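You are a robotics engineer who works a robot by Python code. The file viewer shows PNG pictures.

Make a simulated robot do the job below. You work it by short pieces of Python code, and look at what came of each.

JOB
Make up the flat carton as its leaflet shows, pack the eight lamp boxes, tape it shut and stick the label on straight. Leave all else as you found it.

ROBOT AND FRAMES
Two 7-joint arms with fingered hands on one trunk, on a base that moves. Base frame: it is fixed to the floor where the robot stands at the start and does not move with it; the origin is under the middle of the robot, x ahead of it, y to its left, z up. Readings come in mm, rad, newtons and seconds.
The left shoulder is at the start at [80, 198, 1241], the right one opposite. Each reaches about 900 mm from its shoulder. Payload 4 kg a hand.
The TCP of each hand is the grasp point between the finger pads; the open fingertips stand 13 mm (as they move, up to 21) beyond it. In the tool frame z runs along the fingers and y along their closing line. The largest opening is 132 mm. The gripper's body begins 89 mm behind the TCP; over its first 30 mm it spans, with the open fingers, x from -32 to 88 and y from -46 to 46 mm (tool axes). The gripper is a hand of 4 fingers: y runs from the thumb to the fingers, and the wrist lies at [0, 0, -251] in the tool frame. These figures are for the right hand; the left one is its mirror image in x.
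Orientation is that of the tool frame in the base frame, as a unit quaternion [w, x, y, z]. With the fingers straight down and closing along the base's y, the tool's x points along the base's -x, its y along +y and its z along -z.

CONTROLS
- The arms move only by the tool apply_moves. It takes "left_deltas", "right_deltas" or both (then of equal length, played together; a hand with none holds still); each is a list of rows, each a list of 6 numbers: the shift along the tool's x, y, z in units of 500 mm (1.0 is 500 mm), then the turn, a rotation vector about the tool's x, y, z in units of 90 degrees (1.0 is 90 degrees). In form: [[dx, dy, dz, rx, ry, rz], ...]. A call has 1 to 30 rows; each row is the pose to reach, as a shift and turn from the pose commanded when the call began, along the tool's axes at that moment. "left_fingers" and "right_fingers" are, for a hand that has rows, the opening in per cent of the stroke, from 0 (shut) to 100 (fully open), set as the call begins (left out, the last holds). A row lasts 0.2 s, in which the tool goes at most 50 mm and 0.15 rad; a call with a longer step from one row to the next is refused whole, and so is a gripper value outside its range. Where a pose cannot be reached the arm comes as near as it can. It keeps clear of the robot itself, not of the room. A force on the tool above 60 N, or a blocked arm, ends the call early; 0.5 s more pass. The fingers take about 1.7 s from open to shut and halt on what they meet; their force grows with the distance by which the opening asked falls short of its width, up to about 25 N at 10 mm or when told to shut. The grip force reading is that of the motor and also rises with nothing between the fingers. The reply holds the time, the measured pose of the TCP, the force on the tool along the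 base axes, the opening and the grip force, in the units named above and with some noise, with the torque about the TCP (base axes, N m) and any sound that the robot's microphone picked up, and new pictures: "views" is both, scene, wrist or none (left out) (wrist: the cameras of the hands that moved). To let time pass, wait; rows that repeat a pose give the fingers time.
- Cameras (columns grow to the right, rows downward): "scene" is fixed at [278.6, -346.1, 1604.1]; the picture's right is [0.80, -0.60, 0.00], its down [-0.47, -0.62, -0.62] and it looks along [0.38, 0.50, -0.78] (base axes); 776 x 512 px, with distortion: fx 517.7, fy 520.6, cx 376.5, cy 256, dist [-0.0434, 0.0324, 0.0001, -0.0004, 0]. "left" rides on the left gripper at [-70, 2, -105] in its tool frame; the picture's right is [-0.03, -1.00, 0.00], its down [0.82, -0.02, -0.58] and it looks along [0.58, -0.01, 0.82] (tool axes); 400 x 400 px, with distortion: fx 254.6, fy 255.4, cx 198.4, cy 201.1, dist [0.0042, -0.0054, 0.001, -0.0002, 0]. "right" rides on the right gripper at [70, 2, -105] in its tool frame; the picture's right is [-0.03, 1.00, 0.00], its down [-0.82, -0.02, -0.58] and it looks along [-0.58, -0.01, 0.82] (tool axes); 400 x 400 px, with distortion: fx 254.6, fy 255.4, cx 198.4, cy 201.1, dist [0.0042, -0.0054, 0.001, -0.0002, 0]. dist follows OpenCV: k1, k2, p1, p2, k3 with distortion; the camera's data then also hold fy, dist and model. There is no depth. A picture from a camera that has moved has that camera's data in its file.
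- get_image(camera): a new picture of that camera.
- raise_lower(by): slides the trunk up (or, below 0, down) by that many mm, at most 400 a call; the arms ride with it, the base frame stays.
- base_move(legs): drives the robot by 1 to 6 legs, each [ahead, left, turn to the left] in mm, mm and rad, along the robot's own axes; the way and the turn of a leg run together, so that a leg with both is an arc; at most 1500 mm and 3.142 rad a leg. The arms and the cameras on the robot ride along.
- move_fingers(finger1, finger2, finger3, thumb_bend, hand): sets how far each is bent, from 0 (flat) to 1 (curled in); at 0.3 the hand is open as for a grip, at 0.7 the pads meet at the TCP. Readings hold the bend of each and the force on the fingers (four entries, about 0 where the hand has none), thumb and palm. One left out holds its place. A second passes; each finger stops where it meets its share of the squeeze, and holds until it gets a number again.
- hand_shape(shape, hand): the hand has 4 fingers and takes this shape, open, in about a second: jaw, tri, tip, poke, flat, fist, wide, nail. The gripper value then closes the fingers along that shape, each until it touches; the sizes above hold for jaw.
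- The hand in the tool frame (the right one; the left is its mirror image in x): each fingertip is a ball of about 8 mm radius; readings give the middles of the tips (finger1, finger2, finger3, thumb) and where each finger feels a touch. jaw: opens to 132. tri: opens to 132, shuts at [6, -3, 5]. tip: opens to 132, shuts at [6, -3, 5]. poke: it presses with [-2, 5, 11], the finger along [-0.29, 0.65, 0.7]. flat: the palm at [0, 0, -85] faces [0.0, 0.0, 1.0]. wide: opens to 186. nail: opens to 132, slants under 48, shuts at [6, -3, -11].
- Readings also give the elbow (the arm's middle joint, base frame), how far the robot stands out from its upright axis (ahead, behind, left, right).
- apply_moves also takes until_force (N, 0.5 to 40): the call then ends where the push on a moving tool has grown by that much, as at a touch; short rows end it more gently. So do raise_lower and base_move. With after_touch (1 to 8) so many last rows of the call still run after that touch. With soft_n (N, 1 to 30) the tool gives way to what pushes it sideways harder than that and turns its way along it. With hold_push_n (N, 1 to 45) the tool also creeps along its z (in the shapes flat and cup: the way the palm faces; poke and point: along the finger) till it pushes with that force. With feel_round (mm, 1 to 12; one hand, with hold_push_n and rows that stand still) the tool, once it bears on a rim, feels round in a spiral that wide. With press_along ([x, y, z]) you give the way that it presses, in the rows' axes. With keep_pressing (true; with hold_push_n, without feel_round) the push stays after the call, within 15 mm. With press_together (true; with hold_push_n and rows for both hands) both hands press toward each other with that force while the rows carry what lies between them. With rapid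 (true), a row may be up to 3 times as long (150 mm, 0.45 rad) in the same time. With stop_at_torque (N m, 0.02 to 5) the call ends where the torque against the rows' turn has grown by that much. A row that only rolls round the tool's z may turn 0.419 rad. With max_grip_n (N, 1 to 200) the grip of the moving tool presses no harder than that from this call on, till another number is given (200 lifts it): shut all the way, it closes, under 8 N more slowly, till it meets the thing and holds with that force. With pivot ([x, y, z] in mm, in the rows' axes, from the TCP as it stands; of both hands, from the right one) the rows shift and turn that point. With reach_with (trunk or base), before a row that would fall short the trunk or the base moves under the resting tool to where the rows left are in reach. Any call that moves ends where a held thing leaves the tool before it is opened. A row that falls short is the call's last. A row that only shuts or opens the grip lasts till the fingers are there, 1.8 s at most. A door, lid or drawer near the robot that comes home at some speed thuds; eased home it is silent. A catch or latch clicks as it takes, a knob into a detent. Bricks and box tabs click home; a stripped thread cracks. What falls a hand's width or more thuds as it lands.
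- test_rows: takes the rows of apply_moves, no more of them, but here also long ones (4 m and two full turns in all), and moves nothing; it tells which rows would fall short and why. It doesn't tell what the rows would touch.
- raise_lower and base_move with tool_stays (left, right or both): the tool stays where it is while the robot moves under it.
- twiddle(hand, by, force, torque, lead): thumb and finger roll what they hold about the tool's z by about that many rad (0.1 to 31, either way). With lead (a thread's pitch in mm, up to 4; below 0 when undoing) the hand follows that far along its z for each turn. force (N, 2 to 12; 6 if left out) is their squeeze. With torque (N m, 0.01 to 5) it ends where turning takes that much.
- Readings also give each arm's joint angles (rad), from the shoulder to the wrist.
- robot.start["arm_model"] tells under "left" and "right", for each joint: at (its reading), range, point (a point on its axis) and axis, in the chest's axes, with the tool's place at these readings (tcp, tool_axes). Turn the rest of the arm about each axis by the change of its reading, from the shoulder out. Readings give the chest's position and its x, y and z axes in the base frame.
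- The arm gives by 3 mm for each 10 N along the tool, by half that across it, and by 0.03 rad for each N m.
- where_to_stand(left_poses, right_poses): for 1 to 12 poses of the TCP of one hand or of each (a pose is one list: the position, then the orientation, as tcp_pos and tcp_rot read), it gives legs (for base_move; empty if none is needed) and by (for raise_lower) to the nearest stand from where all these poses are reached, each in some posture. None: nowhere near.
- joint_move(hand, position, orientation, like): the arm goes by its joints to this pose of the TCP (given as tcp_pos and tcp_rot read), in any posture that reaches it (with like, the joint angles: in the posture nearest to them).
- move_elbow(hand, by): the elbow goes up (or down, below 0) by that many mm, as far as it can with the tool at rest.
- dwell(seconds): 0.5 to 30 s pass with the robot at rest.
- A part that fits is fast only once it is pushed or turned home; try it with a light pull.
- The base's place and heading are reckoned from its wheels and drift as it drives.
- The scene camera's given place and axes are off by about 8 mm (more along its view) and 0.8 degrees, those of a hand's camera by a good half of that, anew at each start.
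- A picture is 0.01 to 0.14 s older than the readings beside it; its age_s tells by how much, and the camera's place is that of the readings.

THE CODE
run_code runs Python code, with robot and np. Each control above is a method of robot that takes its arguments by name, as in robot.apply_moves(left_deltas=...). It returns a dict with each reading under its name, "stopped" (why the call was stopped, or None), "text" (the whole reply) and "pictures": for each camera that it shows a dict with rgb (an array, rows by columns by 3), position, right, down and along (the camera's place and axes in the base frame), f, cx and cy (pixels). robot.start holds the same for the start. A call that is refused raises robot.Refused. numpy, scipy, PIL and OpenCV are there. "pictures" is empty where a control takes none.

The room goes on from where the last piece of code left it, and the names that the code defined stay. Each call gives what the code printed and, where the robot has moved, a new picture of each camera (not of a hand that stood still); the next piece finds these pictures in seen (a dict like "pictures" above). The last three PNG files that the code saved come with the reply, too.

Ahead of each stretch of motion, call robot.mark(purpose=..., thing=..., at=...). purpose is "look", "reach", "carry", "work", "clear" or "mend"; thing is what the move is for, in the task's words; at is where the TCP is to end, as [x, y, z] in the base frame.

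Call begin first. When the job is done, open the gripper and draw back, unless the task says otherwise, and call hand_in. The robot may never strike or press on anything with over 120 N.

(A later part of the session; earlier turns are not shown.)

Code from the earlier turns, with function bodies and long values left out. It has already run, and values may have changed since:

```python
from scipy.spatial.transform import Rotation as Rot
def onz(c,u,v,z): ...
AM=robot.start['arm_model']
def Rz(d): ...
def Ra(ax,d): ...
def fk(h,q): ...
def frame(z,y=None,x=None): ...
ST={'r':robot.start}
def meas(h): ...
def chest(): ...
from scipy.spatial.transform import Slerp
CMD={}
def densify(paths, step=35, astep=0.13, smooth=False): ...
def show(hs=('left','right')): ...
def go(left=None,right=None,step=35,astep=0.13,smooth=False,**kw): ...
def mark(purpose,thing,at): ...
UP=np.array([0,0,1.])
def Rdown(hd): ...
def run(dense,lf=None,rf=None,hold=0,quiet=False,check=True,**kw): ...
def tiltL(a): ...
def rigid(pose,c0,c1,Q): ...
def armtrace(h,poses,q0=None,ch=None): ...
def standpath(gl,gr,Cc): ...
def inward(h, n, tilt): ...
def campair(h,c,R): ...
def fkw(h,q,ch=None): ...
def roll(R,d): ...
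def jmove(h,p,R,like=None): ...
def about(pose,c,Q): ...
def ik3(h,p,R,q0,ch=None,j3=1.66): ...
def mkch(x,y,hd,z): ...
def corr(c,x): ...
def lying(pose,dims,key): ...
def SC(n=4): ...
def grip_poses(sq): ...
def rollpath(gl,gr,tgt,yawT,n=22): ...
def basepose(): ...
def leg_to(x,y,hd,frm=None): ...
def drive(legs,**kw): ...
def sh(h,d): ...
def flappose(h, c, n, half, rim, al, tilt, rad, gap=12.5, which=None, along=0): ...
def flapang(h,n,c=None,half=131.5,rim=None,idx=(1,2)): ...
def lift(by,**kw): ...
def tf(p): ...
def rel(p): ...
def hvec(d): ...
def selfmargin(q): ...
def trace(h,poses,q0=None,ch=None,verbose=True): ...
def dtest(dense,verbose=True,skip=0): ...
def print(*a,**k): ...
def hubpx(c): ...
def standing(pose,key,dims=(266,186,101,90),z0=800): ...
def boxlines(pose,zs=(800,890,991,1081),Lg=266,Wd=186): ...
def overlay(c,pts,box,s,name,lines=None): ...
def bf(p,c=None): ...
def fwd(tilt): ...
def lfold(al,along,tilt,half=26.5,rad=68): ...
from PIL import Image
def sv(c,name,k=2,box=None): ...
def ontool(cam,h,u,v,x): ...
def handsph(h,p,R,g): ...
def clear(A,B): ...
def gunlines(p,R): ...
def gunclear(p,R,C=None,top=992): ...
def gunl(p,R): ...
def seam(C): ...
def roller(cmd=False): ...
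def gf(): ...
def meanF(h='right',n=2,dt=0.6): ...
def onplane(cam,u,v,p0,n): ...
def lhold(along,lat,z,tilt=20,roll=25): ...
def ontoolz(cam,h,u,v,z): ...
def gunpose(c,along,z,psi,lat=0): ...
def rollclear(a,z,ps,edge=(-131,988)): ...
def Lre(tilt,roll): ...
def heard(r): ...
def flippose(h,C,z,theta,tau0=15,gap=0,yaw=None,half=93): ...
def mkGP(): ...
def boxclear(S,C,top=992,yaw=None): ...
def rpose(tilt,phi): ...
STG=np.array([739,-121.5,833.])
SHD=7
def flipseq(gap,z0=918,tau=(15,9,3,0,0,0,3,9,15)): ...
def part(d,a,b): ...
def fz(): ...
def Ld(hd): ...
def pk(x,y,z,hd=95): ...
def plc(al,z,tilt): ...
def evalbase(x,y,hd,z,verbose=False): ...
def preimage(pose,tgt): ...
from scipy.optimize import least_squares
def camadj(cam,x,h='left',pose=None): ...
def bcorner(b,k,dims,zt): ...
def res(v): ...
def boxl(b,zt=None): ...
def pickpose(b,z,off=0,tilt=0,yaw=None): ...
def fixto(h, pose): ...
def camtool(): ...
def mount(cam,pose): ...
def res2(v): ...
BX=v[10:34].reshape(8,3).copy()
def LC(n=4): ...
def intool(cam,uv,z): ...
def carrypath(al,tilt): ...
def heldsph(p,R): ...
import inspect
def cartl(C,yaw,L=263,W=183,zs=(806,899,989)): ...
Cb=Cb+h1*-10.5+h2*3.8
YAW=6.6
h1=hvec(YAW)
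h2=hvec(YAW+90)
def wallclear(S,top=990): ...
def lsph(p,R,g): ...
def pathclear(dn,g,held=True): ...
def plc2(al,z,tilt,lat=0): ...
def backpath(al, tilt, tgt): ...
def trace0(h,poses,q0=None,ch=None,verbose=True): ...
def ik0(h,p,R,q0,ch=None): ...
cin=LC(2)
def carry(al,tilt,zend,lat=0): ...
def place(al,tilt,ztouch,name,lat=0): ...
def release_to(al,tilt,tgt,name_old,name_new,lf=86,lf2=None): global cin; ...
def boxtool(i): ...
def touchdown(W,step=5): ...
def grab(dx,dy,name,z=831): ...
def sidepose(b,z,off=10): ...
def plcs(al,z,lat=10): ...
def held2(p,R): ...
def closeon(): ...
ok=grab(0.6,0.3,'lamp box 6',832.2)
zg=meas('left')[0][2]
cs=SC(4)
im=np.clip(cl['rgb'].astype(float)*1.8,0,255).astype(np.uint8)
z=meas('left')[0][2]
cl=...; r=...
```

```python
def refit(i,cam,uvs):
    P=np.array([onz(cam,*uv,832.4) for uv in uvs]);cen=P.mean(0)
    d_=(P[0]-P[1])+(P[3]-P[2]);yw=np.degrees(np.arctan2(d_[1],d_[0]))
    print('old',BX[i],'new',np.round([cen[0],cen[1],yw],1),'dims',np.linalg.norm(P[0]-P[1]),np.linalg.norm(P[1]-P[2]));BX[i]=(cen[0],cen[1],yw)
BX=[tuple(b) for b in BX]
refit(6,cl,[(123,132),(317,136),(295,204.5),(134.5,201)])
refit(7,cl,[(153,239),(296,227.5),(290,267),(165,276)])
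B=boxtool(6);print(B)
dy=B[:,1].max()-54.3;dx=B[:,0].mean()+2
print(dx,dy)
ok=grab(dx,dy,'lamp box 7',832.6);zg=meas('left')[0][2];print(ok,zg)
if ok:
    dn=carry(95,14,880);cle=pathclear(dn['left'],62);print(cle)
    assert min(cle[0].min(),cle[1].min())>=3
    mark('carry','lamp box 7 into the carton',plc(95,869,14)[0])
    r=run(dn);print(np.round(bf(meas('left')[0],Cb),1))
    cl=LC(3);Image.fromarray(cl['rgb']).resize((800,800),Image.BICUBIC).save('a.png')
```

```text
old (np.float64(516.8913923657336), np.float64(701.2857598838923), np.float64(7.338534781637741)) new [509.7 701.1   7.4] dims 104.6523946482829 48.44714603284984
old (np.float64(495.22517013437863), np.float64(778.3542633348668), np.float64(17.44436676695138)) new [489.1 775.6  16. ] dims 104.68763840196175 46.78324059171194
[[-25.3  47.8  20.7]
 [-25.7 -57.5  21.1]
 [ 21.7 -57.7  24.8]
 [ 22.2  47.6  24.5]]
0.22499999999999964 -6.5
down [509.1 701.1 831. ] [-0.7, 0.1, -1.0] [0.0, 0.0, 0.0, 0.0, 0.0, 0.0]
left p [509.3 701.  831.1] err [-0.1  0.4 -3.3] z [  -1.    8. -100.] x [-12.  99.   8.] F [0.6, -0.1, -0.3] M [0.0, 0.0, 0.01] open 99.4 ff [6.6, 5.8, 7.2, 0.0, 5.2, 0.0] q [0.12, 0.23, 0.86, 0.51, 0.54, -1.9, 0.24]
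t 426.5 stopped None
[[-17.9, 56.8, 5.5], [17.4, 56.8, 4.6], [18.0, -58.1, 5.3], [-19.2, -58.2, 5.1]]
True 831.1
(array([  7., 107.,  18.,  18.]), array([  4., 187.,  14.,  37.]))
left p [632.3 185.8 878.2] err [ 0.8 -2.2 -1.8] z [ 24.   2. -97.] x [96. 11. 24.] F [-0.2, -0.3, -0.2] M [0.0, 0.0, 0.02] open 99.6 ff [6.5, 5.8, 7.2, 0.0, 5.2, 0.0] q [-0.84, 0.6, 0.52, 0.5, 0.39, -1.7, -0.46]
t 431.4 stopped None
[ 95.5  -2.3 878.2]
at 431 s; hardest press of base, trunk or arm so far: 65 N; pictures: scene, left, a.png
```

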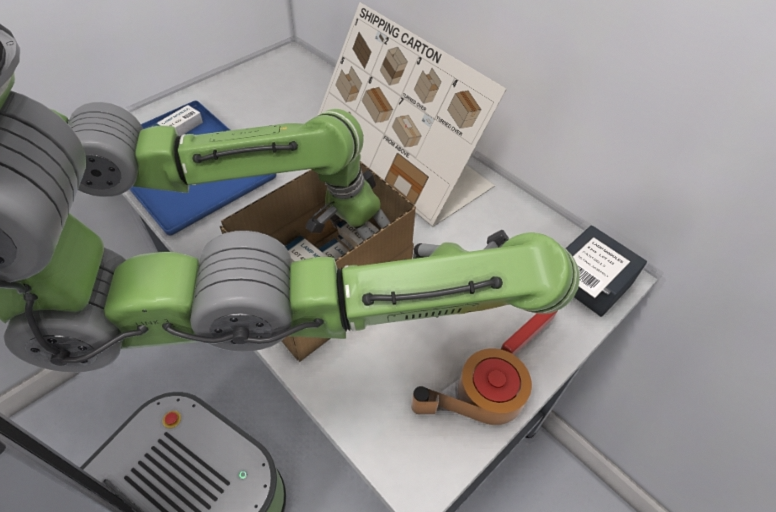

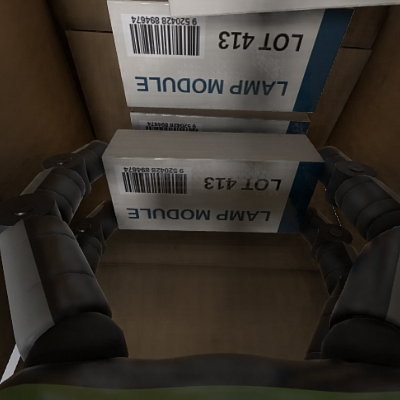

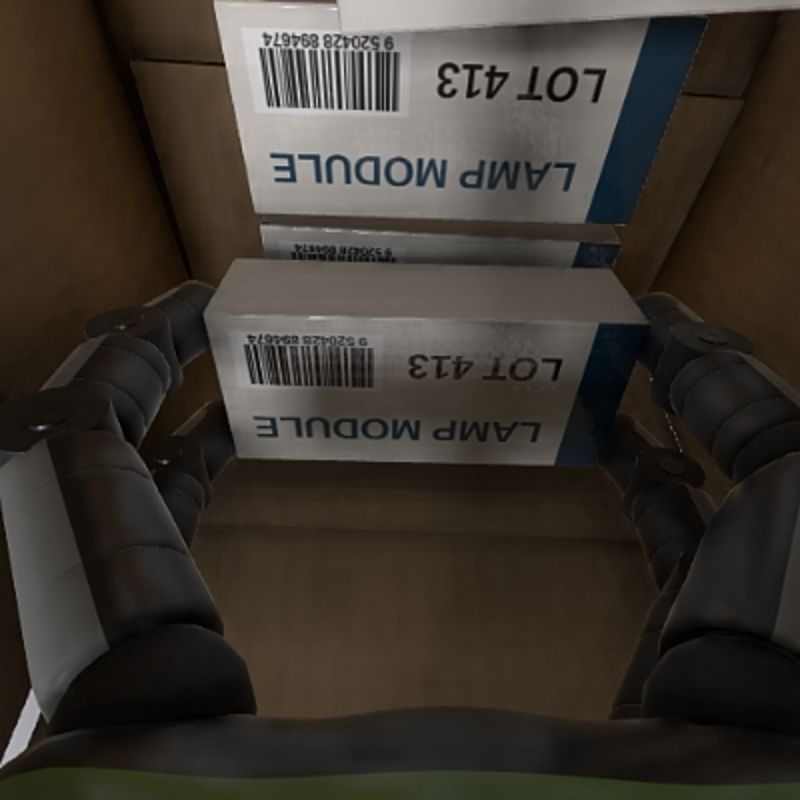

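```python
CMD['left']=(meas('left')[0],CMD['left'][1])
r=touchdown([plc2(95,861,14,0)])
z=meas('left')[0][2]
if z<872 and not r['ok']:
    r=release_to(95,14,pickpose(BX[7],857,-1.5,0),'lamp box 7','lamp box 8')
    cl=LC(5)
    overlay(cl,None,(0,0,400,400),2.5,'b.png',[boxl(BX[i]) for i in (7,)]);print(boxtool(7))
```

```text
>> stopped in row 4 (left hand): the force on the tool changed by as much as was asked; the commanded pose now lies on the row's line, as far along as the tool got
STOP: stopped in row 4 (left hand): the force on the tool changed by as much as was asked; the commanded pose now lies on the row's line, as far along as the tool got
at [ 95.6   1.2 867. ] [-0.2, 0.4, 0.5] 99.5
clear [ 11. 106.  14.  14.]
113.6 [1.0, -0.1, 0.7] [0.0, 0.0, 0.1, 0.0, 0.1, 0.0]
left p [486.8 775.9 854.2] err [-0.9  0.7 -2.8] z [   0.   -1. -100.] x [-28.  96.  -1.] F [-0.2, 0.5, 0.4] M [-0.03, 0.0, 0.04] open 114.1 ff [0.1, 0.1, 0.0, 0.1, 0.0, 0.0] q [0.3, 0.41, 0.88, 0.25, 0.6, -1.86, 0.2]
t 439.7 stopped None
[[-24.6  54.8  21.9]
 [-24.5 -50.5  22. ]
 [ 23.1 -50.4  21.7]
 [ 23.   54.9  21.7]]
at 440 s; hardest press of base, trunk or arm so far: 65 N; pictures: scene, left, a.png, b.png
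```

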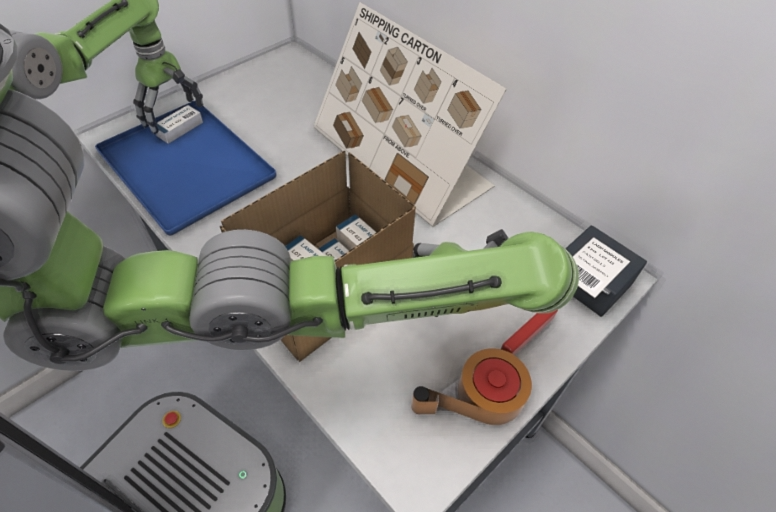

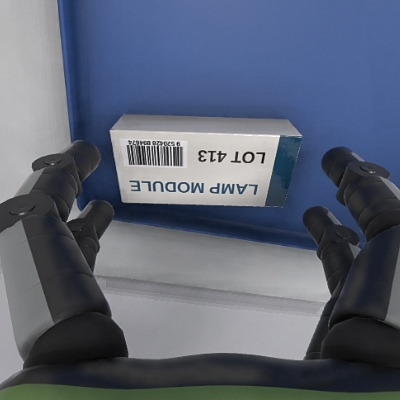

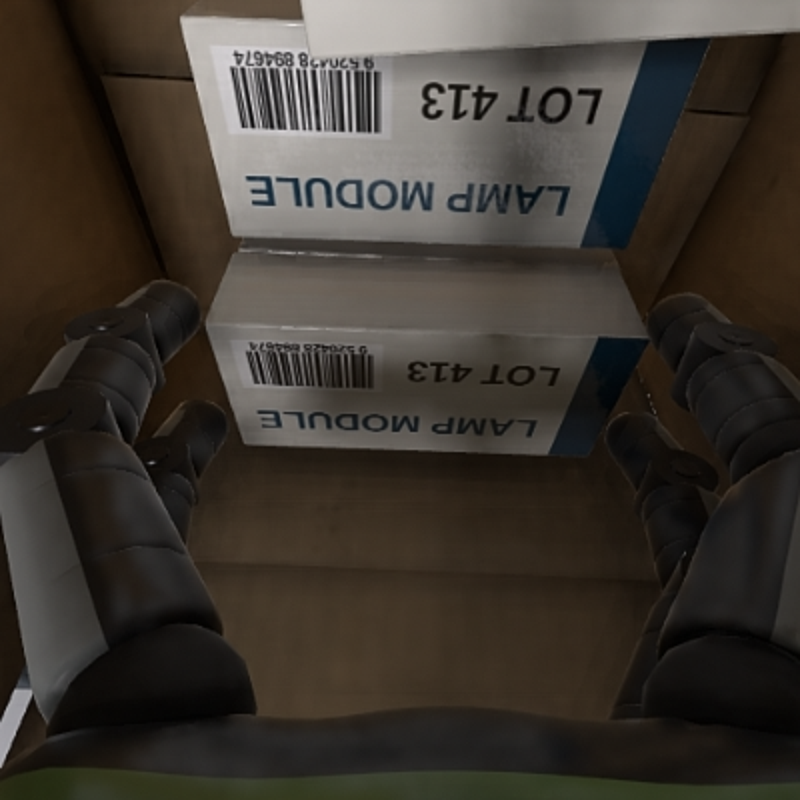

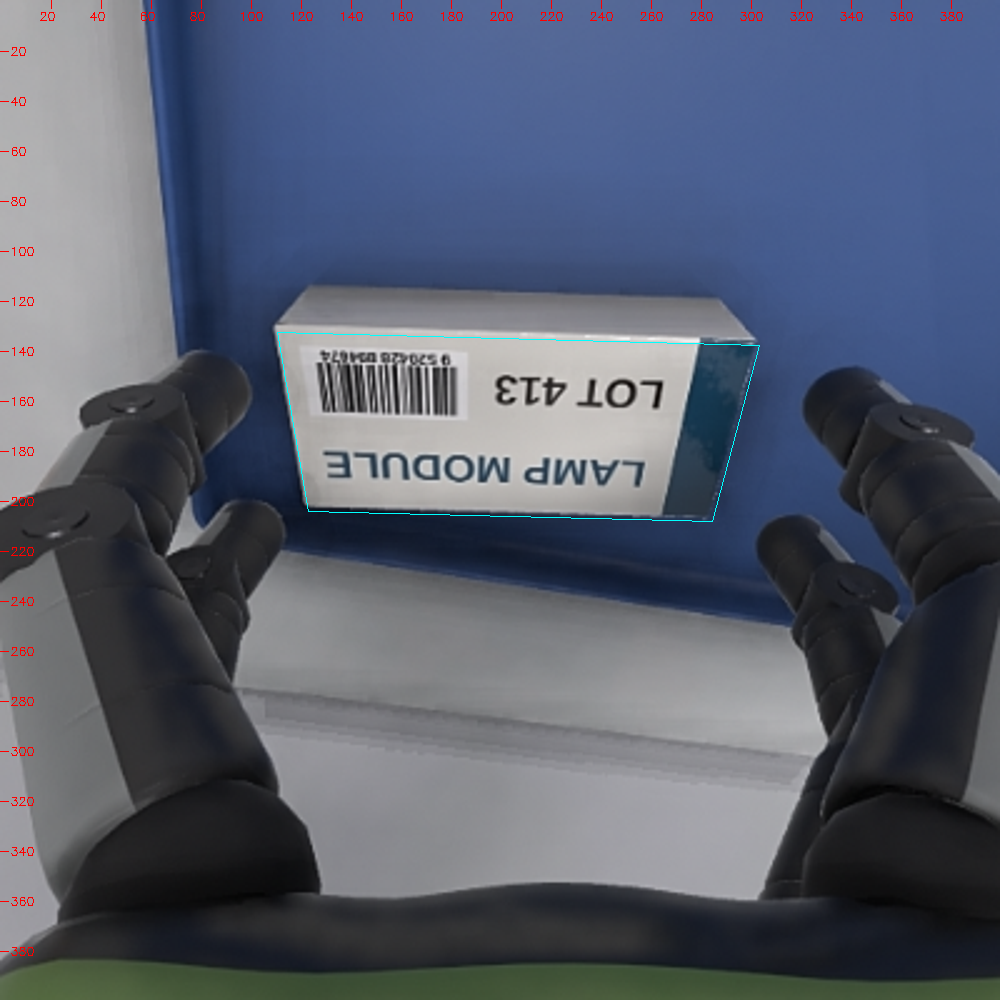

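```python
print('b7',[np.round(bf(onz(cin,u/2-.25,v_/2-.25,865.4),Cb),1) for u,v_ in [(207,323),(648,338),(590,457),(243,446)]])
print('b5',[np.round(bf(onz(cin,u/2-.25,v_/2-.25,862.4),Cb),1) for u,v_ in [(312,59),(798,34)]])
ok=grab(-1,2.2,'lamp box 8',830.5);zg=meas('left')[0][2];print(ok,zg)
if ok:
    dn=carry(45.5,0,903);cle=pathclear(dn['left'],62);print(cle)
    assert min(cle[0].min(),cle[1].min())>=3
    mark('carry','lamp box 8 into the carton',plc(45.5,864,0)[0])
    r=run(dn);print(np.round(bf(meas('left')[0],Cb),1))
    cl=LC(3);Image.fromarray(cl['rgb']).resize((800,800),Image.BICUBIC).save('a.png')
```

```text
b7 [array([ 75.6, -50.5, 865.4]), array([ 75.9,  54.3, 865.4]), array([125.2,  55.7, 865.4]), array([125.1, -52.2, 865.4])]
b5 [array([ 21.9, -20.3, 862.4]), array([ 16.3,  54.9, 862.4])]
down [490.2 774.8 830.4] [-0.8, -0.8, 0.7] [0.0, 0.1, 0.1, 0.1, 0.0, 0.0]
left p [490.3 774.8 830.6] err [ 0.2 -0.1 -2.7] z [  -0.   -0. -100.] x [-28.  96.  -0.] F [0.4, 0.1, 0.5] M [0.01, 0.0, -0.01] open 101.4 ff [6.5, 6.1, 6.8, 0.1, 5.5, 0.0] q [0.3, 0.44, 0.78, 0.25, 0.56, -1.78, 0.16]
t 442.3 stopped None
[[-18.1, 56.4, 6.7], [18.9, 57.0, 6.4], [18.3, -59.2, 5.1], [-18.5, -58.9, 6.0]]
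True 830.6
(array([43., 85., 18., 18.]), array([ 47., 145.,  17.,  38.]))
left p [582.2 183.5 900.6] err [-0.1  1.1 -2.4] z [  -0.    0. -100.] x [99. 11. -0.] F [0.0, -0.2, -1.2] M [-0.04, -0.01, 0.02] open 101.1 ff [6.2, 6.1, 6.7, 0.0, 5.3, 0.0] q [-0.83, 0.64, 0.7, 0.26, 0.63, -1.94, -0.37]
t 447.2 stopped None
[ 45.5   1.2 900.6]
at 447 s; hardest press of base, trunk or arm so far: 65 N; pictures: scene, left, a.png
```

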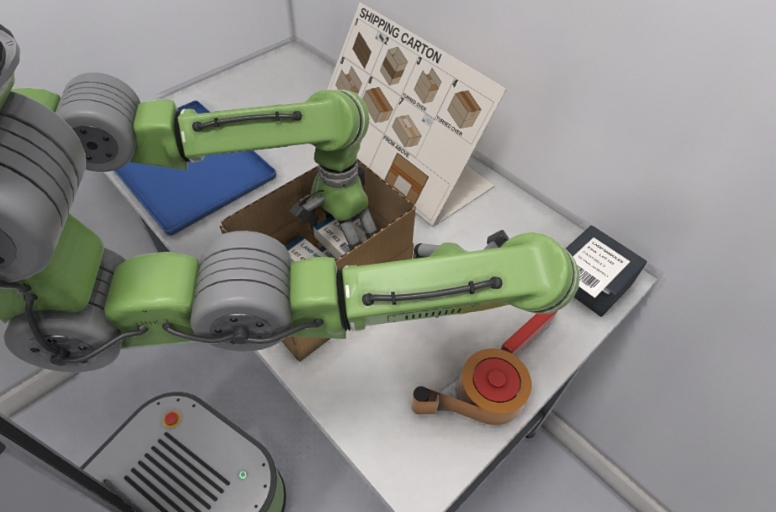

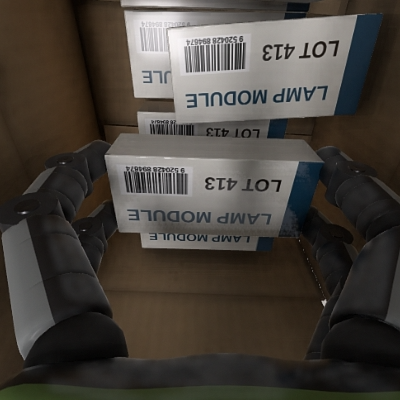

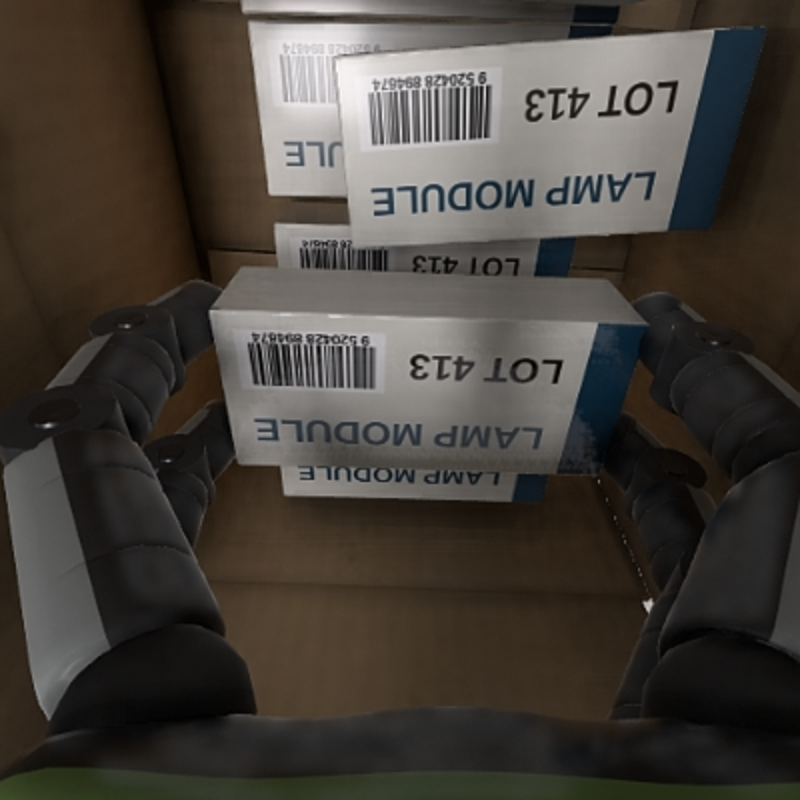

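```python
zt=meas('left')[0][2]+1.8
print('held',[np.round(bf(onz(cl,u/2-.25,v_/2-.25,zt),Cb),1) for u,v_ in [(211,309),(649,325),(598,476),(239,464)]])
print('b5',[np.round(bf(onz(cl,u/2-.25,v_/2-.25,862.4),Cb),1) for u,v_ in [(335,56),(766,27),(714,229),(352,247)]])
print('b7',[np.round(bf(onz(cl,u/2-.25,v_/2-.25,865.4),Cb),1) for u,v_ in [(284,496),(543,502)]])
```

```text
held [array([ 22.5, -49.4, 902.4]), array([ 24. ,  54.7, 902.4]), array([ 72.7,  54.5, 902.4]), array([ 71. , -50.3, 902.4])]
b5 [array([-26.9, -22. , 862.4]), array([-35. ,  80.8, 862.4]), array([ 12.2,  86. , 862.4]), array([ 20. , -19.3, 862.4])]
b7 [array([121.2, -49.7, 865.4]), array([121.5,  55.8, 865.4])]
at 447 s; hardest press of base, trunk or arm so far: 65 N; pictures: none, as the robot has not moved
```

```python
p=meas('left')[0];R=Rz(0.9)@CMD['left'][1];CMD['left']=(p,CMD['left'][1])
q=p.copy();q[2]=859
r=touchdown([(q,R)],step=5)
cl=LC(3);Image.fromarray(cl['rgb']).resize((800,800),Image.BICUBIC).save('a.png')
```

```text
>> stopped in row 9 (left hand): the force on the tool changed by as much as was asked; the commanded pose now lies on the row's line, as far along as the tool got
STOP: stopped in row 9 (left hand): the force on the tool changed by as much as was asked; the commanded pose now lies on the row's line, as far along as the tool got
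at [ 46.3  -0.7 863. ] [-0.2, -0.4, 0.5] 101.0
at 450 s; hardest press of base, trunk or arm so far: 65 N; pictures: scene, left, a.png
```

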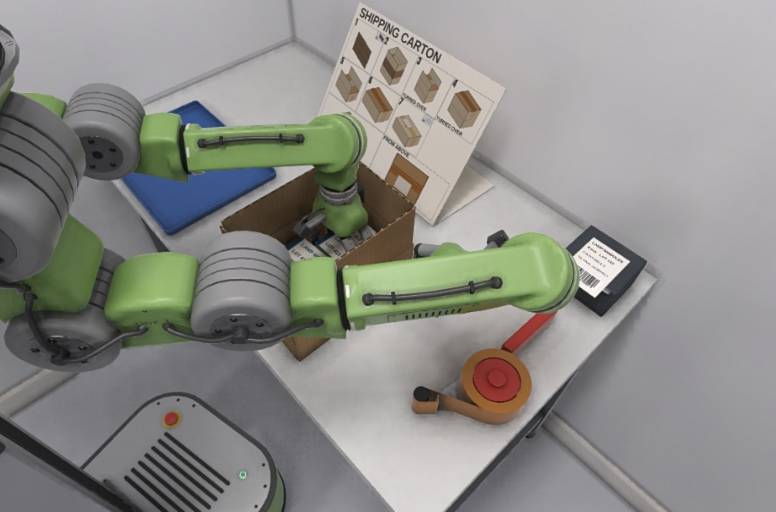

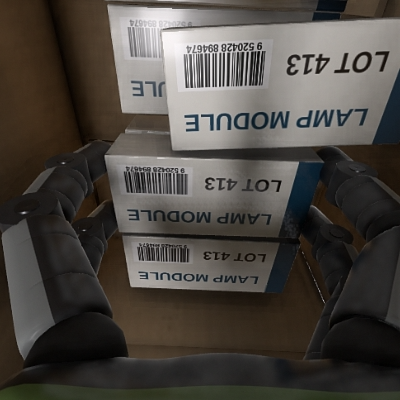

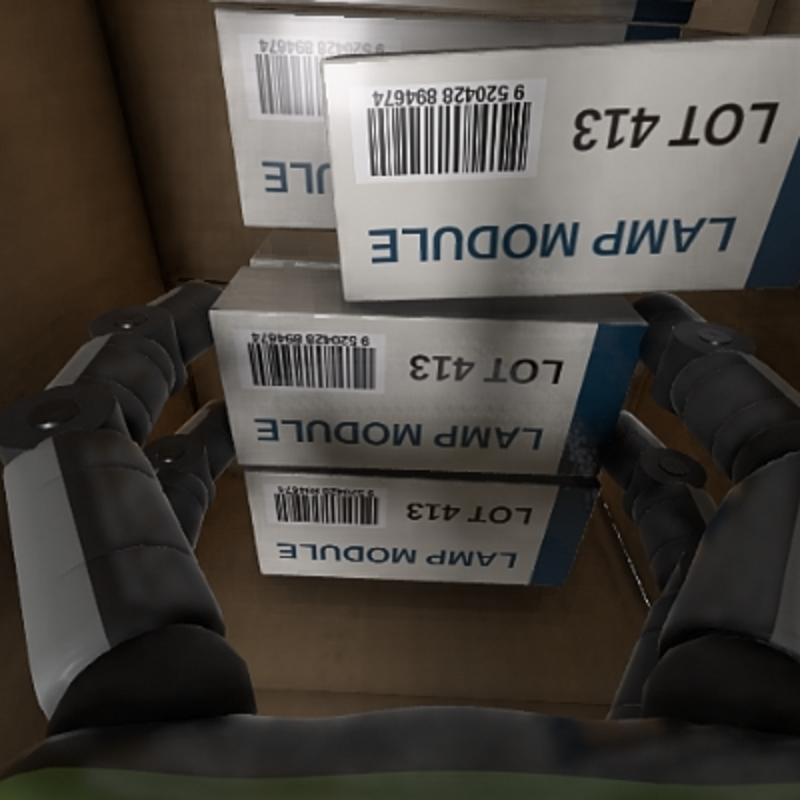

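```python
RIM=899
RLs=lambda: frame(-UP,x=-h2)
def lshort(be,lat=52,rad=None):
    b=np.radians(be);rad=np.interp(be,[0,90],[64,57.5]) if rad is None else rad
    al=-131.5+rad*np.sin(b)-10.5*np.cos(b);z=RIM+rad*np.cos(b)+10.5*np.sin(b)
    R=RLs();return (Cb+h1*(al+74)+h2*lat+UP*(z+5),R)
def rshort(a_,lat=-16,rad=68,t=10):
    a=np.radians(a_);al=131.5-rad*np.sin(a)+10.5*np.cos(a);z=RIM+rad*np.cos(a)+(10.5+1.5)*np.sin(a)
    R=rpose(t,0);return (Cb+h1*al+h2*lat+UP*z-R@np.array([-18,0,5.]),R)
def rlong(a_,along=10,rad=68,t=42,out=0):
    a=np.radians(a_);R=rpose(t,0);n=-h2*np.cos(a)+UP*np.sin(a);d_=h2*np.sin(a)+UP*np.cos(a)
    P=Cb+h1*along-h2*91.5+UP*(RIM+3*np.sin(a))+d_*rad+n*(10.5+8.5*abs(R[:,1]@n)+out)
    return (P-R@np.array([0,0,5.]),R)
ROLLER=np.array([-208.5,-29.7,4.5]);GROT=0;GP=mkGP()
Lp=[lshort(0),lshort(45),lshort(90),(lfold(0,-103,15)[0]+UP*40,fwd(15)),lfold(0,-103,15),lfold(90,-103,15)]
Rp=[(rshort(0)[0]+UP*45,rshort(0)[1]),rshort(0),rshort(90),(rlong(0)[0]+UP*45,rlong(0)[1]),rlong(0),rlong(90),(STG+UP*100,Rdown(SHD)),(STG,Rdown(SHD)),gunpose(Cb,145,845,97),gunpose(Cb,145,935,90),gunpose(Cb,60,912,80),gunpose(Cb,0,912,75)]
def ikf(h,p,R,q0,ch):
    cp_,cR=ch;pl=cR.T@(np.array(p)-cp_);Rl=cR.T@R
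    rg=np.array(AM[h]['range']);q0=np.clip(np.array(q0,float),rg[:,0]+1e-3,rg[:,1]-1e-3)
    def f(q):
        a,b,_=fk(h,q);return np.r_[a-pl,200*Rot.from_matrix(b@Rl.T).as_rotvec(),0.4*(q-q0)]
    s=least_squares(f,q0,bounds=(rg[:,0],rg[:,1]),max_nfev=60);e=f(s.x);return s.x,float(np.linalg.norm(e[:6]))
def tr(h,P,ch,q=None):
    q=np.array(ST['r'][h+'_joint angles']) if q is None else q
    for p,R in P:
        q,e=ikf(h,p,R,q,ch);pts=fk(h,q)[2]@ch[1].T+ch[0]
        print(h,np.round(bf(p,Cb)),'q',np.round(q*100).astype(int),'e %.0f m %.2f'%(e,selfmargin(q)),'elb',np.round(pts[3]),'wr',np.round(pts[5]))
    return q
for ch in [chest(),mkch(82,119,15,1326)]:
    print('--');tr('left',Lp,ch);tr('right',Rp,ch)
```

```text
--
left [-68.  52. 968.] q [ -87   -6  128   77  109 -263 -144] e 0 m 1.04 elb [ 206.  361. 1129.] wr [ 464.  221. 1219.]
left [-22.  52. 954.] q [ -82   15  106   73  100 -252 -158] e 0 m 1.25 elb [ 241.  354. 1129.] wr [ 509.  226. 1206.]
left [  0.  52. 914.] q [ -79   25   87   74   88 -235 -173] e 0 m 1.35 elb [ 255.  353. 1116.] wr [ 531.  229. 1166.]
left [ -87.   76. 1018.] q [ -95  -48  163   95   76 -243   -2] e 0 m 0.62 elb [ 142.  388. 1137.] wr [ 378.  235. 1261.]
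left [-87.  76. 978.] q [ -95  -49  152  101   67 -231  -10] e 0 m 0.61 elb [ 135.  392. 1117.] wr [ 378.  235. 1221.]
left [-87.  -3. 921.] q [-109  -23  128   84   53 -211   -6] e 0 m 0.87 elb [ 160.  355. 1105.] wr [ 387.  157. 1164.]
right [ 160.  -17. 1017.] q [  24   21  128   49  124 -259  271] e 0 m 0.80 elb [ 411.   97. 1177.] wr [ 703.  136. 1265.]
right [160. -17. 972.] q [  24   17  116   59  114 -247  261] e 0 m 0.76 elb [ 407.   96. 1149.] wr [ 703.  136. 1220.]
right [ 81. -17. 916.] q [  24  -24  125   90  112 -243  259] e 0 m 0.35 elb [ 328.   86. 1097.] wr [ 625.  126. 1164.]
right [  10. -112. 1016.] q [  80  -47  166   66  206 -286  266] e 23 m -0.04 elb [ 293.   31. 1141.] wr [ 569.  -95. 1190.]
right [  10. -112.  971.] q [  80  -42  163   54  200 -286  257] e 0 m 0.00 elb [ 300.   28. 1140.] wr [ 579. -100. 1158.]
right [ 10. -27. 922.] q [  60  -54  140   88  172 -250  241] e 0 m 0.01 elb [ 271.   55. 1093.] wr [ 569.  -15. 1109.]
right [ 166. -320.  933.] q [  72   56   65   60   81 -226  192] e 0 m 1.03 elb [ 452.  -18. 1150.] wr [ 739. -121. 1184.]
right [ 166. -320.  833.] q [  72   63   37   56   61 -190  171] e 0 m 1.10 elb [ 452.  -18. 1123.] wr [ 739. -121. 1084.]
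right [ 200.   -5. 1048.] q [  59   76   21   44  245 -244   89] e 0 m 1.32 elb [ 477.   10. 1133.] wr [ 765.  -54. 1048.]
right [ 175.   -5. 1144.] q [  61   49   53   77  260 -246  119] e 0 m 1.04 elb [ 443.   14. 1114.] wr [ 740.  -57. 1144.]
right [  53.   -4. 1122.] q [  70    1   69  124  282 -262  131] e 0 m 0.49 elb [ 338.   25. 1046.] wr [ 619.  -71. 1122.]
right [ -25.   -5. 1121.] q [  79  -72  166   75  286 -281  111] e 14 m -0.28 elb [ 251.   51. 1123.] wr [ 532.  -73. 1123.]
--
left [-68.  52. 968.] q [ -56  -47  146  105  122 -278 -151] e 0 m 0.63 elb [ 188.  305. 1114.] wr [ 464.  221. 1219.]
left [-22.  52. 954.] q [ -51  -23  126   98  115 -270 -162] e 0 m 0.87 elb [ 228.  299. 1107.] wr [ 509.  226. 1206.]
left [  0.  52. 914.] q [ -50  -11  104  101  101 -253 -178] e 0 m 0.99 elb [ 242.  298. 1088.] wr [ 531.  229. 1166.]
left [ -87.   76. 1018.] q [ -60  -87  163  141   86 -249  -20] e 0 m 0.23 elb [ 120.  326. 1121.] wr [ 378.  235. 1261.]
left [-87.  76. 978.] q [ -60  -84  148  145   76 -235  -29] e 0 m 0.26 elb [ 111.  329. 1101.] wr [ 378.  235. 1221.]
left [-87.  -3. 921.] q [ -82  -64  132  128   60 -217  -19] e 0 m 0.46 elb [ 135.  313. 1083.] wr [ 387.  157. 1164.]
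right [ 160.  -17. 1017.] q [ -10   36  113   44  109 -240  279] e 0 m 0.96 elb [ 424.   30. 1191.] wr [ 703.  136. 1265.]
right [160. -17. 972.] q [ -10   32  103   51  101 -229  270] e 0 m 0.93 elb [ 420.   28. 1166.] wr [ 703.  135. 1220.]
right [ 81. -17. 916.] q [ -14   -9  117   78   99 -227  272] e 0 m 0.64 elb [ 347.    7. 1112.] wr [ 625.  126. 1164.]
right [  10. -112. 1016.] q [  39  -58  166   82  185 -260  269] e 0 m 0.00 elb [ 281.  -61. 1138.] wr [ 579. -100. 1203.]
right [  10. -112.  971.] q [  39  -55  149   89  175 -249  255] e 0 m 0.03 elb [ 278.  -61. 1114.] wr [ 579. -100. 1158.]
right [ 10. -27. 922.] q [  16  -54  130  100  148 -214  243] e 0 m 0.05 elb [ 265.  -46. 1086.] wr [ 570.  -15. 1109.]
right [ 166. -320.  933.] q [  39   37   82   63   85 -231  217] e 0 m 0.95 elb [ 437.  -82. 1141.] wr [ 739. -121. 1184.]
right [ 166. -320.  833.] q [  39   42   56   63   64 -196  196] e 0 m 1.00 elb [ 435.  -81. 1109.] wr [ 739. -121. 1084.]
right [ 200.   -5. 1048.] q [  27   65   25   56  227 -208   72] e 0 m 1.24 elb [ 466.  -53. 1117.] wr [ 765.  -54. 1048.]
right [ 175.   -5. 1144.] q [  27   42   52   88  231 -209   96] e 0 m 1.01 elb [ 435.  -54. 1103.] wr [ 740.  -57. 1144.]
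right [  53.   -4. 1122.] q [  31   -6   65  137  237 -213   96] e 0 m 0.53 elb [ 324.  -57. 1040.] wr [ 619.  -71. 1122.]
right [ -25.   -5. 1121.] q [  35  -32   69  164  242 -218   95] e 0 m 0.27 elb [ 251.  -55. 1023.] wr [ 541.  -80. 1121.]
at 450 s; hardest press of base, trunk or arm so far: 65 N; pictures: none, as the robot has not moved
```

```python
def ikm(h,p,R,q0,ch):
    cp_,cR=ch;pl=cR.T@(np.array(p)-cp_);Rl=cR.T@R
    rg=np.array(AM[h]['range']);q0=np.clip(np.array(q0,float),rg[:,0]+1e-3,rg[:,1]-1e-3)
    def f(q):
        a,b,_=fk(h,q);return np.r_[a-pl,200*Rot.from_matrix(b@Rl.T).as_rotvec(),0.4*(q-q0),2*max(0,-2.5-q[5])]
    s=least_squares(f,q0,bounds=(rg[:,0],rg[:,1]),max_nfev=40);e=f(s.x);return s.x,float(np.linalg.norm(e[:6]))
Lp=[(lshort(0)[0]+UP*42,RLs()),lshort(0),lshort(90),(lfold(0,-85,15)[0]+UP*38,fwd(15)),lfold(0,-85,15),lfold(90,-85,15)]
Rp=[(rshort(0)[0]+UP*35,rshort(0)[1]),rshort(0),rshort(90),(rlong(0,45,t=25)[0]+UP*38,rpose(25,0)),rlong(0,45),rlong(90,45),(STG,Rdown(SHD)),gunpose(Cb,150,845,95),gunpose(Cb,145,935,90),gunpose(Cb,50,912,82)]
for st in [(63,224.5,21.3,1326),(55,170,17,1326),(65,160,15,1326),(65,140,15,1326),(50,150,12,1326),(60,150,20,1326),(55,150,15,1300),(65,150,15,1350)]:
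    ch=mkch(*st);out=[]
    for h,P in (('left',Lp),('right',Rp)):
        q=np.array(ST['r'][h+'_joint angles']);Q=[];E=[]
        for p,R in P:
            q,e=ikm(h,p,R,q,ch);Q.append(q);E.append(e)
        Q=np.array(Q);out.append('%s e%.0f j1min %.2f j6min %.2f(%d) j7max %.2f m %.2f(%d) j4min %.2f'%(h[0],max(E),Q[:,0].min(),Q[:,5].min(),Q[:,5].argmin(),abs(Q[:,6]).max(),min(selfmargin(x) for x in Q),np.argmin([selfmargin(x) for x in Q]),Q[:,3].min()))
    print(st,out)
```

```text
(63, 224.5, 21.3, 1326) ['l e0 j1min -1.06 j6min -2.52(0) j7max 1.85 m 0.64(4) j4min 0.43', 'r e0 j1min 0.23 j6min -2.86(3) j7max 2.70 m 0.14(5) j4min 0.25']
(55, 170, 17, 1326) ['l e0 j1min -0.89 j6min -2.63(0) j7max 1.89 m 0.50(4) j4min 0.58', 'r e0 j1min 0.02 j6min -2.61(3) j7max 2.68 m 0.27(5) j4min 0.37']
(65, 160, 15, 1326) ['l e0 j1min -0.86 j6min -2.74(0) j7max 1.88 m 0.42(3) j4min 0.65', 'r e0 j1min -0.05 j6min -2.60(3) j7max 2.70 m 0.25(5) j4min 0.40']
(65, 140, 15, 1326) ['l e0 j1min -0.81 j6min -2.79(0) j7max 1.91 m 0.38(3) j4min 0.67', 'r e0 j1min -0.09 j6min -2.55(3) j7max 2.71 m 0.25(5) j4min 0.41']
(50, 150, 12, 1326) ['l e0 j1min -0.77 j6min -2.75(0) j7max 1.90 m 0.41(3) j4min 0.65', 'r e6 j1min -0.12 j6min -2.51(3) j7max 2.65 m 0.38(5) j4min 0.33']
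(60, 150, 20, 1326) ['l e0 j1min -0.89 j6min -2.64(0) j7max 1.93 m 0.50(4) j4min 0.59', 'r e0 j1min 0.04 j6min -2.64(3) j7max 2.72 m 0.20(5) j4min 0.45']
(55, 150, 15, 1300) ['l e6 j1min -0.82 j6min -2.86(0) j7max 1.85 m 0.50(3) j4min 0.62', 'r e0 j1min -0.06 j6min -2.69(3) j7max 2.76 m 0.29(5) j4min 0.40']
(65, 150, 15, 1350) ['l e0 j1min -0.83 j6min -2.58(0) j7max 1.94 m 0.35(3) j4min 0.69', 'r e0 j1min -0.07 j6min -2.50(3) j7max 2.65 m 0.25(3) j4min 0.34']
at 450 s; hardest press of base, trunk or arm so far: 65 N; pictures: none, as the robot has not moved
```

```python
mark('clear','lamp box 8',plc2(20,1018,0,10)[0])
r=run({'left':[CMD['left']]},lf=88,check=False,quiet=True);print(r['left_opening'],r['left_finger forces'])
r=go(left=[plc2(46,900,0,0),plc2(35,975,0,0),plc2(15,1018,0,5)],smooth=True,step=38)
c_before=LC(4);pb=meas('left')
mark('reach','top flaps of the carton',meas('left')[0])
keepR={h:CMD[h][1] for h in CMD}
r=drive([leg_to(58,160,18)],tool_stays='left');show()
cl=LC(5)
overlay(c_before,None,(0,0,400,400),2.2,'a.png',cartl(Cb,YAW));overlay(cl,None,(0,0,400,400),2.2,'b.png',cartl(Cb,YAW));
```

```text
117.7 [0.0, 0.0, 0.0, 0.0, 0.1, 0.0]
left p [ 548.5  185.5 1018.6] err [-3.   1.7  0.6] z [   0.   -0. -100.] x [99. 12.  0.] F [-0.6, 0.6, 0.3] M [0.01, -0.01, -0.02] open 117.7 ff [0.0, 0.0, 0.0, 0.1, 0.0, 0.1] q [-0.85, 0.46, 1.18, 0.22, 0.88, -2.35, -0.1]
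t 453.5 stopped None
base 58 159 18.0 [54.5, 160.6, 0.315] None [533.0, 275.0, 292.0, 625.0]
left p [ 547.8  184.9 1018.7] err [0. 0. 0.] z [  -1.   -1. -100.] x [99. 11. -1.] F [-0.1, 0.3, 0.3] M [0.01, 0.03, 0.04] open 117.7 ff [0.0, 0.0, 0.0, 0.1, 0.1, 0.0] q [-0.68, 0.28, 1.36, 0.26, 0.95, -2.44, -0.15]
right p [580.  -93.6 967.3] err [0. 0. 0.] z [ -4.  67. -74.] x [98. 18. 12.] F [0.1, 0.3, 0.5] M [0.02, 0.02, 0.0] open 1.0 ff [0.0, 0.1, 0.0, 0.1, 0.0, 0.0] q [0.89, -0.04, 1.44, 0.27, 1.94, -2.85, 2.25]
t 455.7 stopped None
at 456 s; hardest press of base, trunk or arm so far: 65 N; pictures: scene, right, left, a.png, b.png
```

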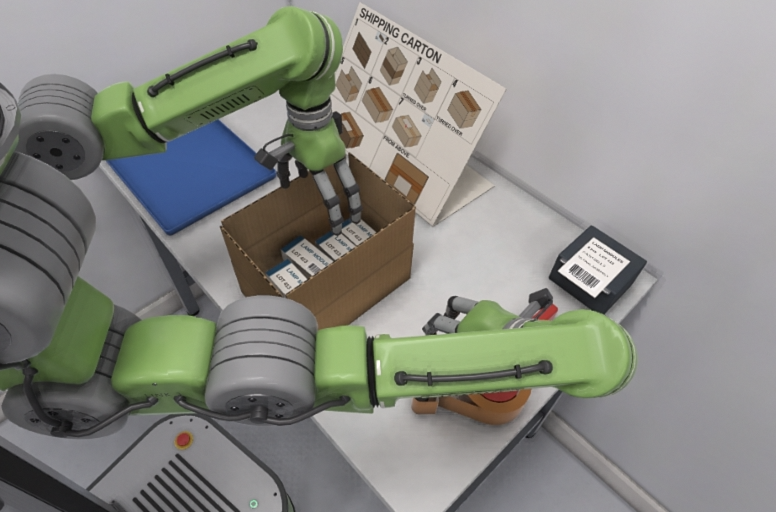

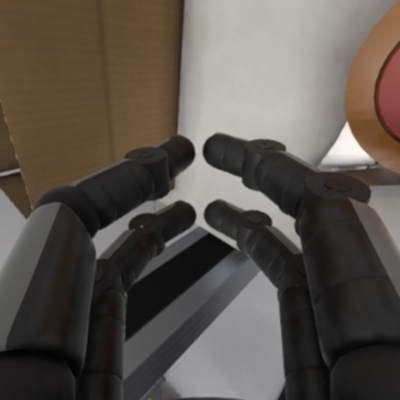

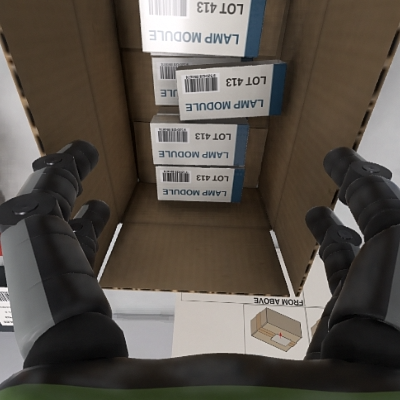

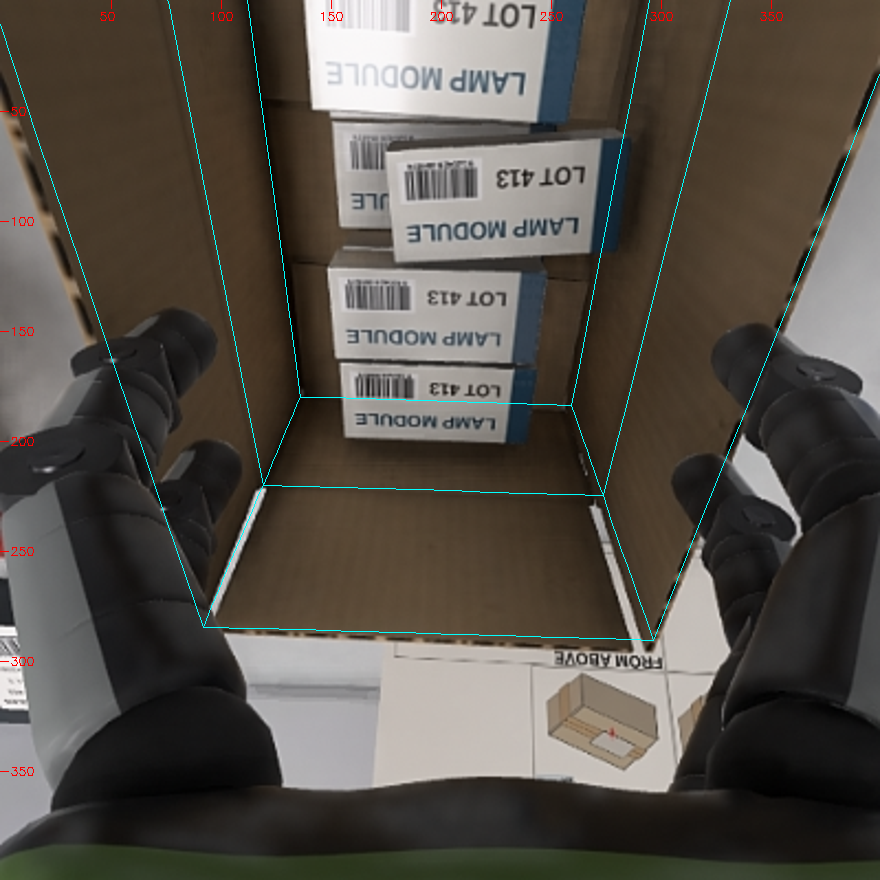

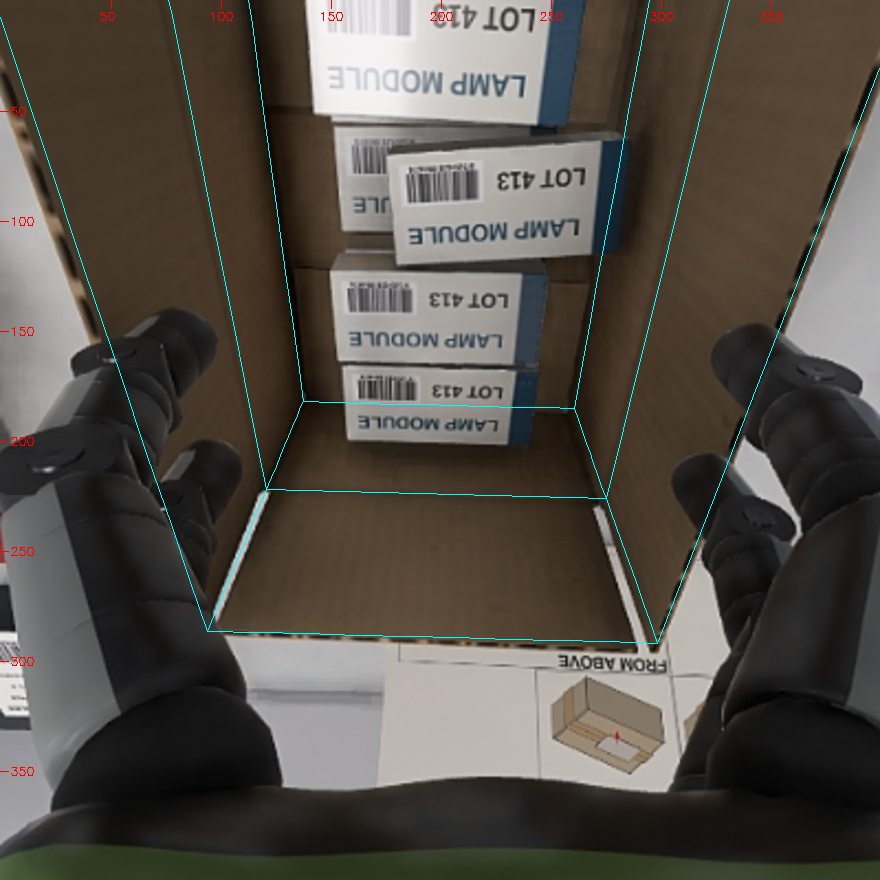

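```python
Cb=Cb+h1*1.3-h2*1.3;c=Cb.copy()
def off(P,a=0,l=0,z=0): return (P[0]+h1*a+h2*l+UP*z,P[1])
L0_=off(lshort(0),-7);R0_=off(rshort(0),7)
slL=Slerp([0,1],Rot.from_matrix([CMD['left'][1],RLs()]));slR=Slerp([0,1],Rot.from_matrix([CMD['right'][1],rpose(10,0)]))
WL=[(Cb+h1*-40+h2*35+UP*1017,slL(0.6).as_matrix()),(Cb+h1*-72+h2*50+UP*1013,slL(0.97).as_matrix()),off(L0_,0,0,32),L0_]
WR=[(Cb+h1*130+h2*-150+UP*1012,slR(0.6).as_matrix()),(Cb+h1*172+h2*-35+UP*1012,slR(0.97).as_matrix()),off(R0_,2,0,28),R0_]
dnA=densify({'left':WL,'right':WR},35,0.14,True)
def rsph(p,R,g):
    S=handsph('right',p,R,g);X=np.array([[-43,0,-150,22],[-43,0,-175,22.]]);X[:,:3]=p+X[:,:3]@R.T
    return np.vstack([S,X])
for (pl,Rl),(pr,Rr) in zip(dnA['left'],dnA['right']):
    print(np.round(bf(pl,Cb)),wallclear(lsph(pl,Rl,74)),np.round(bf(pr,Cb)),wallclear(rsph(pr,Rr,9)),clear(lsph(pl,Rl,74),rsph(pr,Rr,9))[0])
print(dtest(dnA))
sched=[(0,0),(20,10),(45,22),(68,33),(80,48),(87,65),(90,80),(90,90)]
for a_,b_ in sched:
    Lq=lshort(b_);Rq=rshort(a_);print(a_,b_,wallclear(lsph(*Lq,74))[2:],wallclear(rsph(*Rq,9))[2:],clear(lsph(*Lq,74),rsph(*Rq,9)))
```

```text
[   3.   12. 1019.] [92. 98. 13. 26.] [  31. -260.  977.] [165. 203. 329. 143.] 167.4
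[  -4.   16. 1019.] [90. 83. 12. 28.] [  51. -245.  987.] [144. 206. 314. 128.] 158.7
[ -11.   20. 1018.] [88. 67. 12. 32.] [  70. -229.  995.] [122. 211. 298. 113.] 157.8
[ -18.   24. 1018.] [88. 53. 12. 37.] [  87. -211. 1002.] [100. 217. 281.  96.] 163.9
[ -25.   27. 1018.] [88. 41. 12. 44.] [ 103. -192. 1007.] [ 80. 223. 262.  78.] 174.6
[ -32.   31. 1017.] [90. 29. 11. 52.] [ 117. -172. 1011.] [ 60. 230. 242.  59.] 176.0
[ -40.   35. 1017.] [92. 20. 11. 61.] [ 130. -151. 1012.] [ 42. 237. 221.  40.] 170.8
[ -47.   38. 1017.] [96. 13. 11. 71.] [ 141. -127. 1012.] [ 22. 246. 197.  20.] 168.1
[ -55.   42. 1016.] [102.  10.  11.  82.] [ 153. -101. 1012.] [  9. 256. 170.   9.] 152.8
[ -63.   45. 1015.] [109.   9.  12.  93.] [ 163.  -73. 1012.] [  7. 266. 142.  11.] 142.4
[ -70.   49. 1014.] [116.   9.  15. 106.] [ 170.  -45. 1012.] [ 13. 273. 115.  31.] 138.6
[ -75.   52. 1001.] [122.   5.  11. 115.] [ 169.  -17. 1001.] [  6. 272.  84.  44.] 134.8
[-75.  52. 968.] [121.  -0.  11. 114.] [167. -17. 972.] [  3. 265.  74.  27.] 133.0
True
0 0 [ 10. 114.] [73. 24.] (np.float64(119.3), (np.int64(18), np.int64(49)))
20 10 [ 10. 114.] [73. 23.] (np.float64(85.4), (np.int64(19), np.int64(49)))
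45 22 [ 10. 114.] [69. 17.] (np.float64(46.6), (np.int64(19), np.int64(51)))
68 33 [ 10. 114.] [66. 15.] (np.float64(18.2), (np.int64(19), np.int64(53)))
80 48 [ 10. 112.] [66. 15.] (np.float64(3.4), (np.int64(21), np.int64(54)))
87 65 [ 10. 108.] [66. 14.] (np.float64(-2.1), (np.int64(22), np.int64(54)))
90 80 [  8. 104.] [66. 14.] (np.float64(-2.5), (np.int64(24), np.int64(54)))
90 90 [  2. 102.] [66. 14.] (np.float64(-1.3), (np.int64(24), np.int64(54)))
at 456 s; hardest press of base, trunk or arm so far: 65 N; pictures: scene
```

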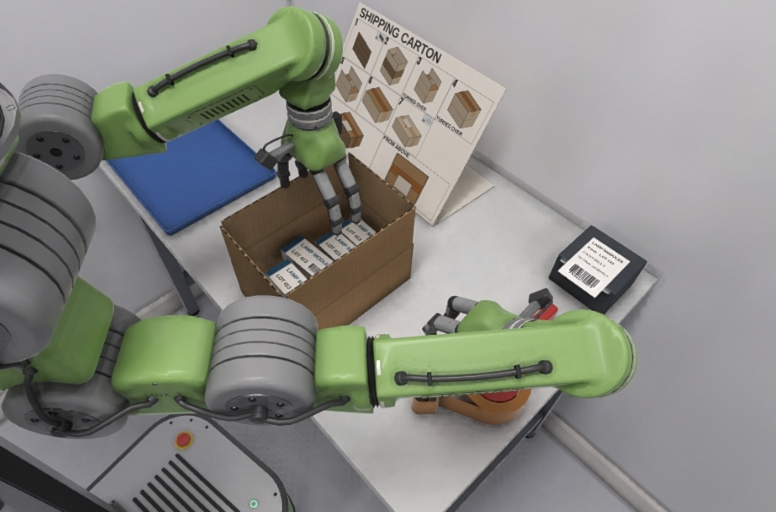

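```python
def rshort(a_,lat=-21,t=10):
    a=np.radians(a_);rad=np.interp(a_,[0,45,90],[70,66,56]);al=131.5-rad*np.sin(a)+10.5*np.cos(a);z=RIM+rad*np.cos(a)+(10.5+1.5)*np.sin(a)
    R=Ra(h2,np.interp(a_,[0,90],[0,10]))@rpose(t,0);return (Cb+h1*al+h2*lat+UP*z-R@np.array([-18,0,5.]),R)
sched=[(0,0),(20,10),(45,22),(68,33),(80,48),(86,65),(88,80),(88,90)]
for a_,b_ in sched:
    Lq=lshort(b_);Rq=rshort(a_);print(a_,b_,wallclear(lsph(*Lq,74))[2:],wallclear(rsph(*Rq,9))[2:],clear(lsph(*Lq,74),rsph(*Rq,9))[0],np.round(Rq[1][:,2]@h1,2))
L0_=off(lshort(0),-9);R0_=off(rshort(0),7)
WL=[(Cb+h1*-40+h2*35+UP*1018,slL(0.6).as_matrix()),(Cb+h1*-75+h2*50+UP*1014,slL(0.97).as_matrix()),off(L0_,0,0,32),L0_]
WR=[(Cb+h1*130+h2*-150+UP*1014,slR(0.6).as_matrix()),(Cb+h1*174+h2*-38+UP*1014,slR(0.97).as_matrix()),off(R0_,3,0,28),R0_]
dnA=densify({'left':WL,'right':WR},30,0.14,True)
mark('reach','top short flaps',L0_[0])
r=run(dnA,lf=100)
```

```text
0 0 [ 10. 114.] [79. 22.] 120.6 0.0
20 10 [ 10. 114.] [78. 19.] 87.9 -0.04
45 22 [ 10. 114.] [73. 11.] 52.6 -0.09
68 33 [ 10. 114.] [71. 10.] 31.6 -0.13
80 48 [ 10. 112.] [71.  9.] 19.2 -0.15
86 65 [ 10. 108.] [71.  9.] 12.4 -0.16
88 80 [  8. 104.] [71.  9.] 11.3 -0.17
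88 90 [  2. 102.] [71.  9.] 12.2 -0.17
left p [455.8 218.6 968.4] err [-0.3 -0.2  0.4] z [  -0.   -0. -100.] x [ 12. -99.   0.] F [0.4, -1.5, 0.1] M [-0.02, 0.03, -0.01] open 131.9 ff [0.0, 0.1, 0.0, 0.0, 0.0, 0.0] q [-0.69, -0.28, 1.44, 0.86, 1.14, -2.68, -1.51]
right p [706.9 171.4 974.4] err [-0.1 -2.1  0.5] z [ -2.  17. -98.] x [99. 11.  0.] F [-1.0, 0.1, -0.1] M [0.0, -0.02, 0.0] open 1.0 ff [0.0, 0.0, 0.1, 0.0, 0.0, 0.1] q [0.06, 0.36, 1.07, 0.42, 1.01, -2.29, 2.59]
t 458.8 stopped None
at 459 s; hardest press of base, trunk or arm so far: 65 N; pictures: scene, right, left
```

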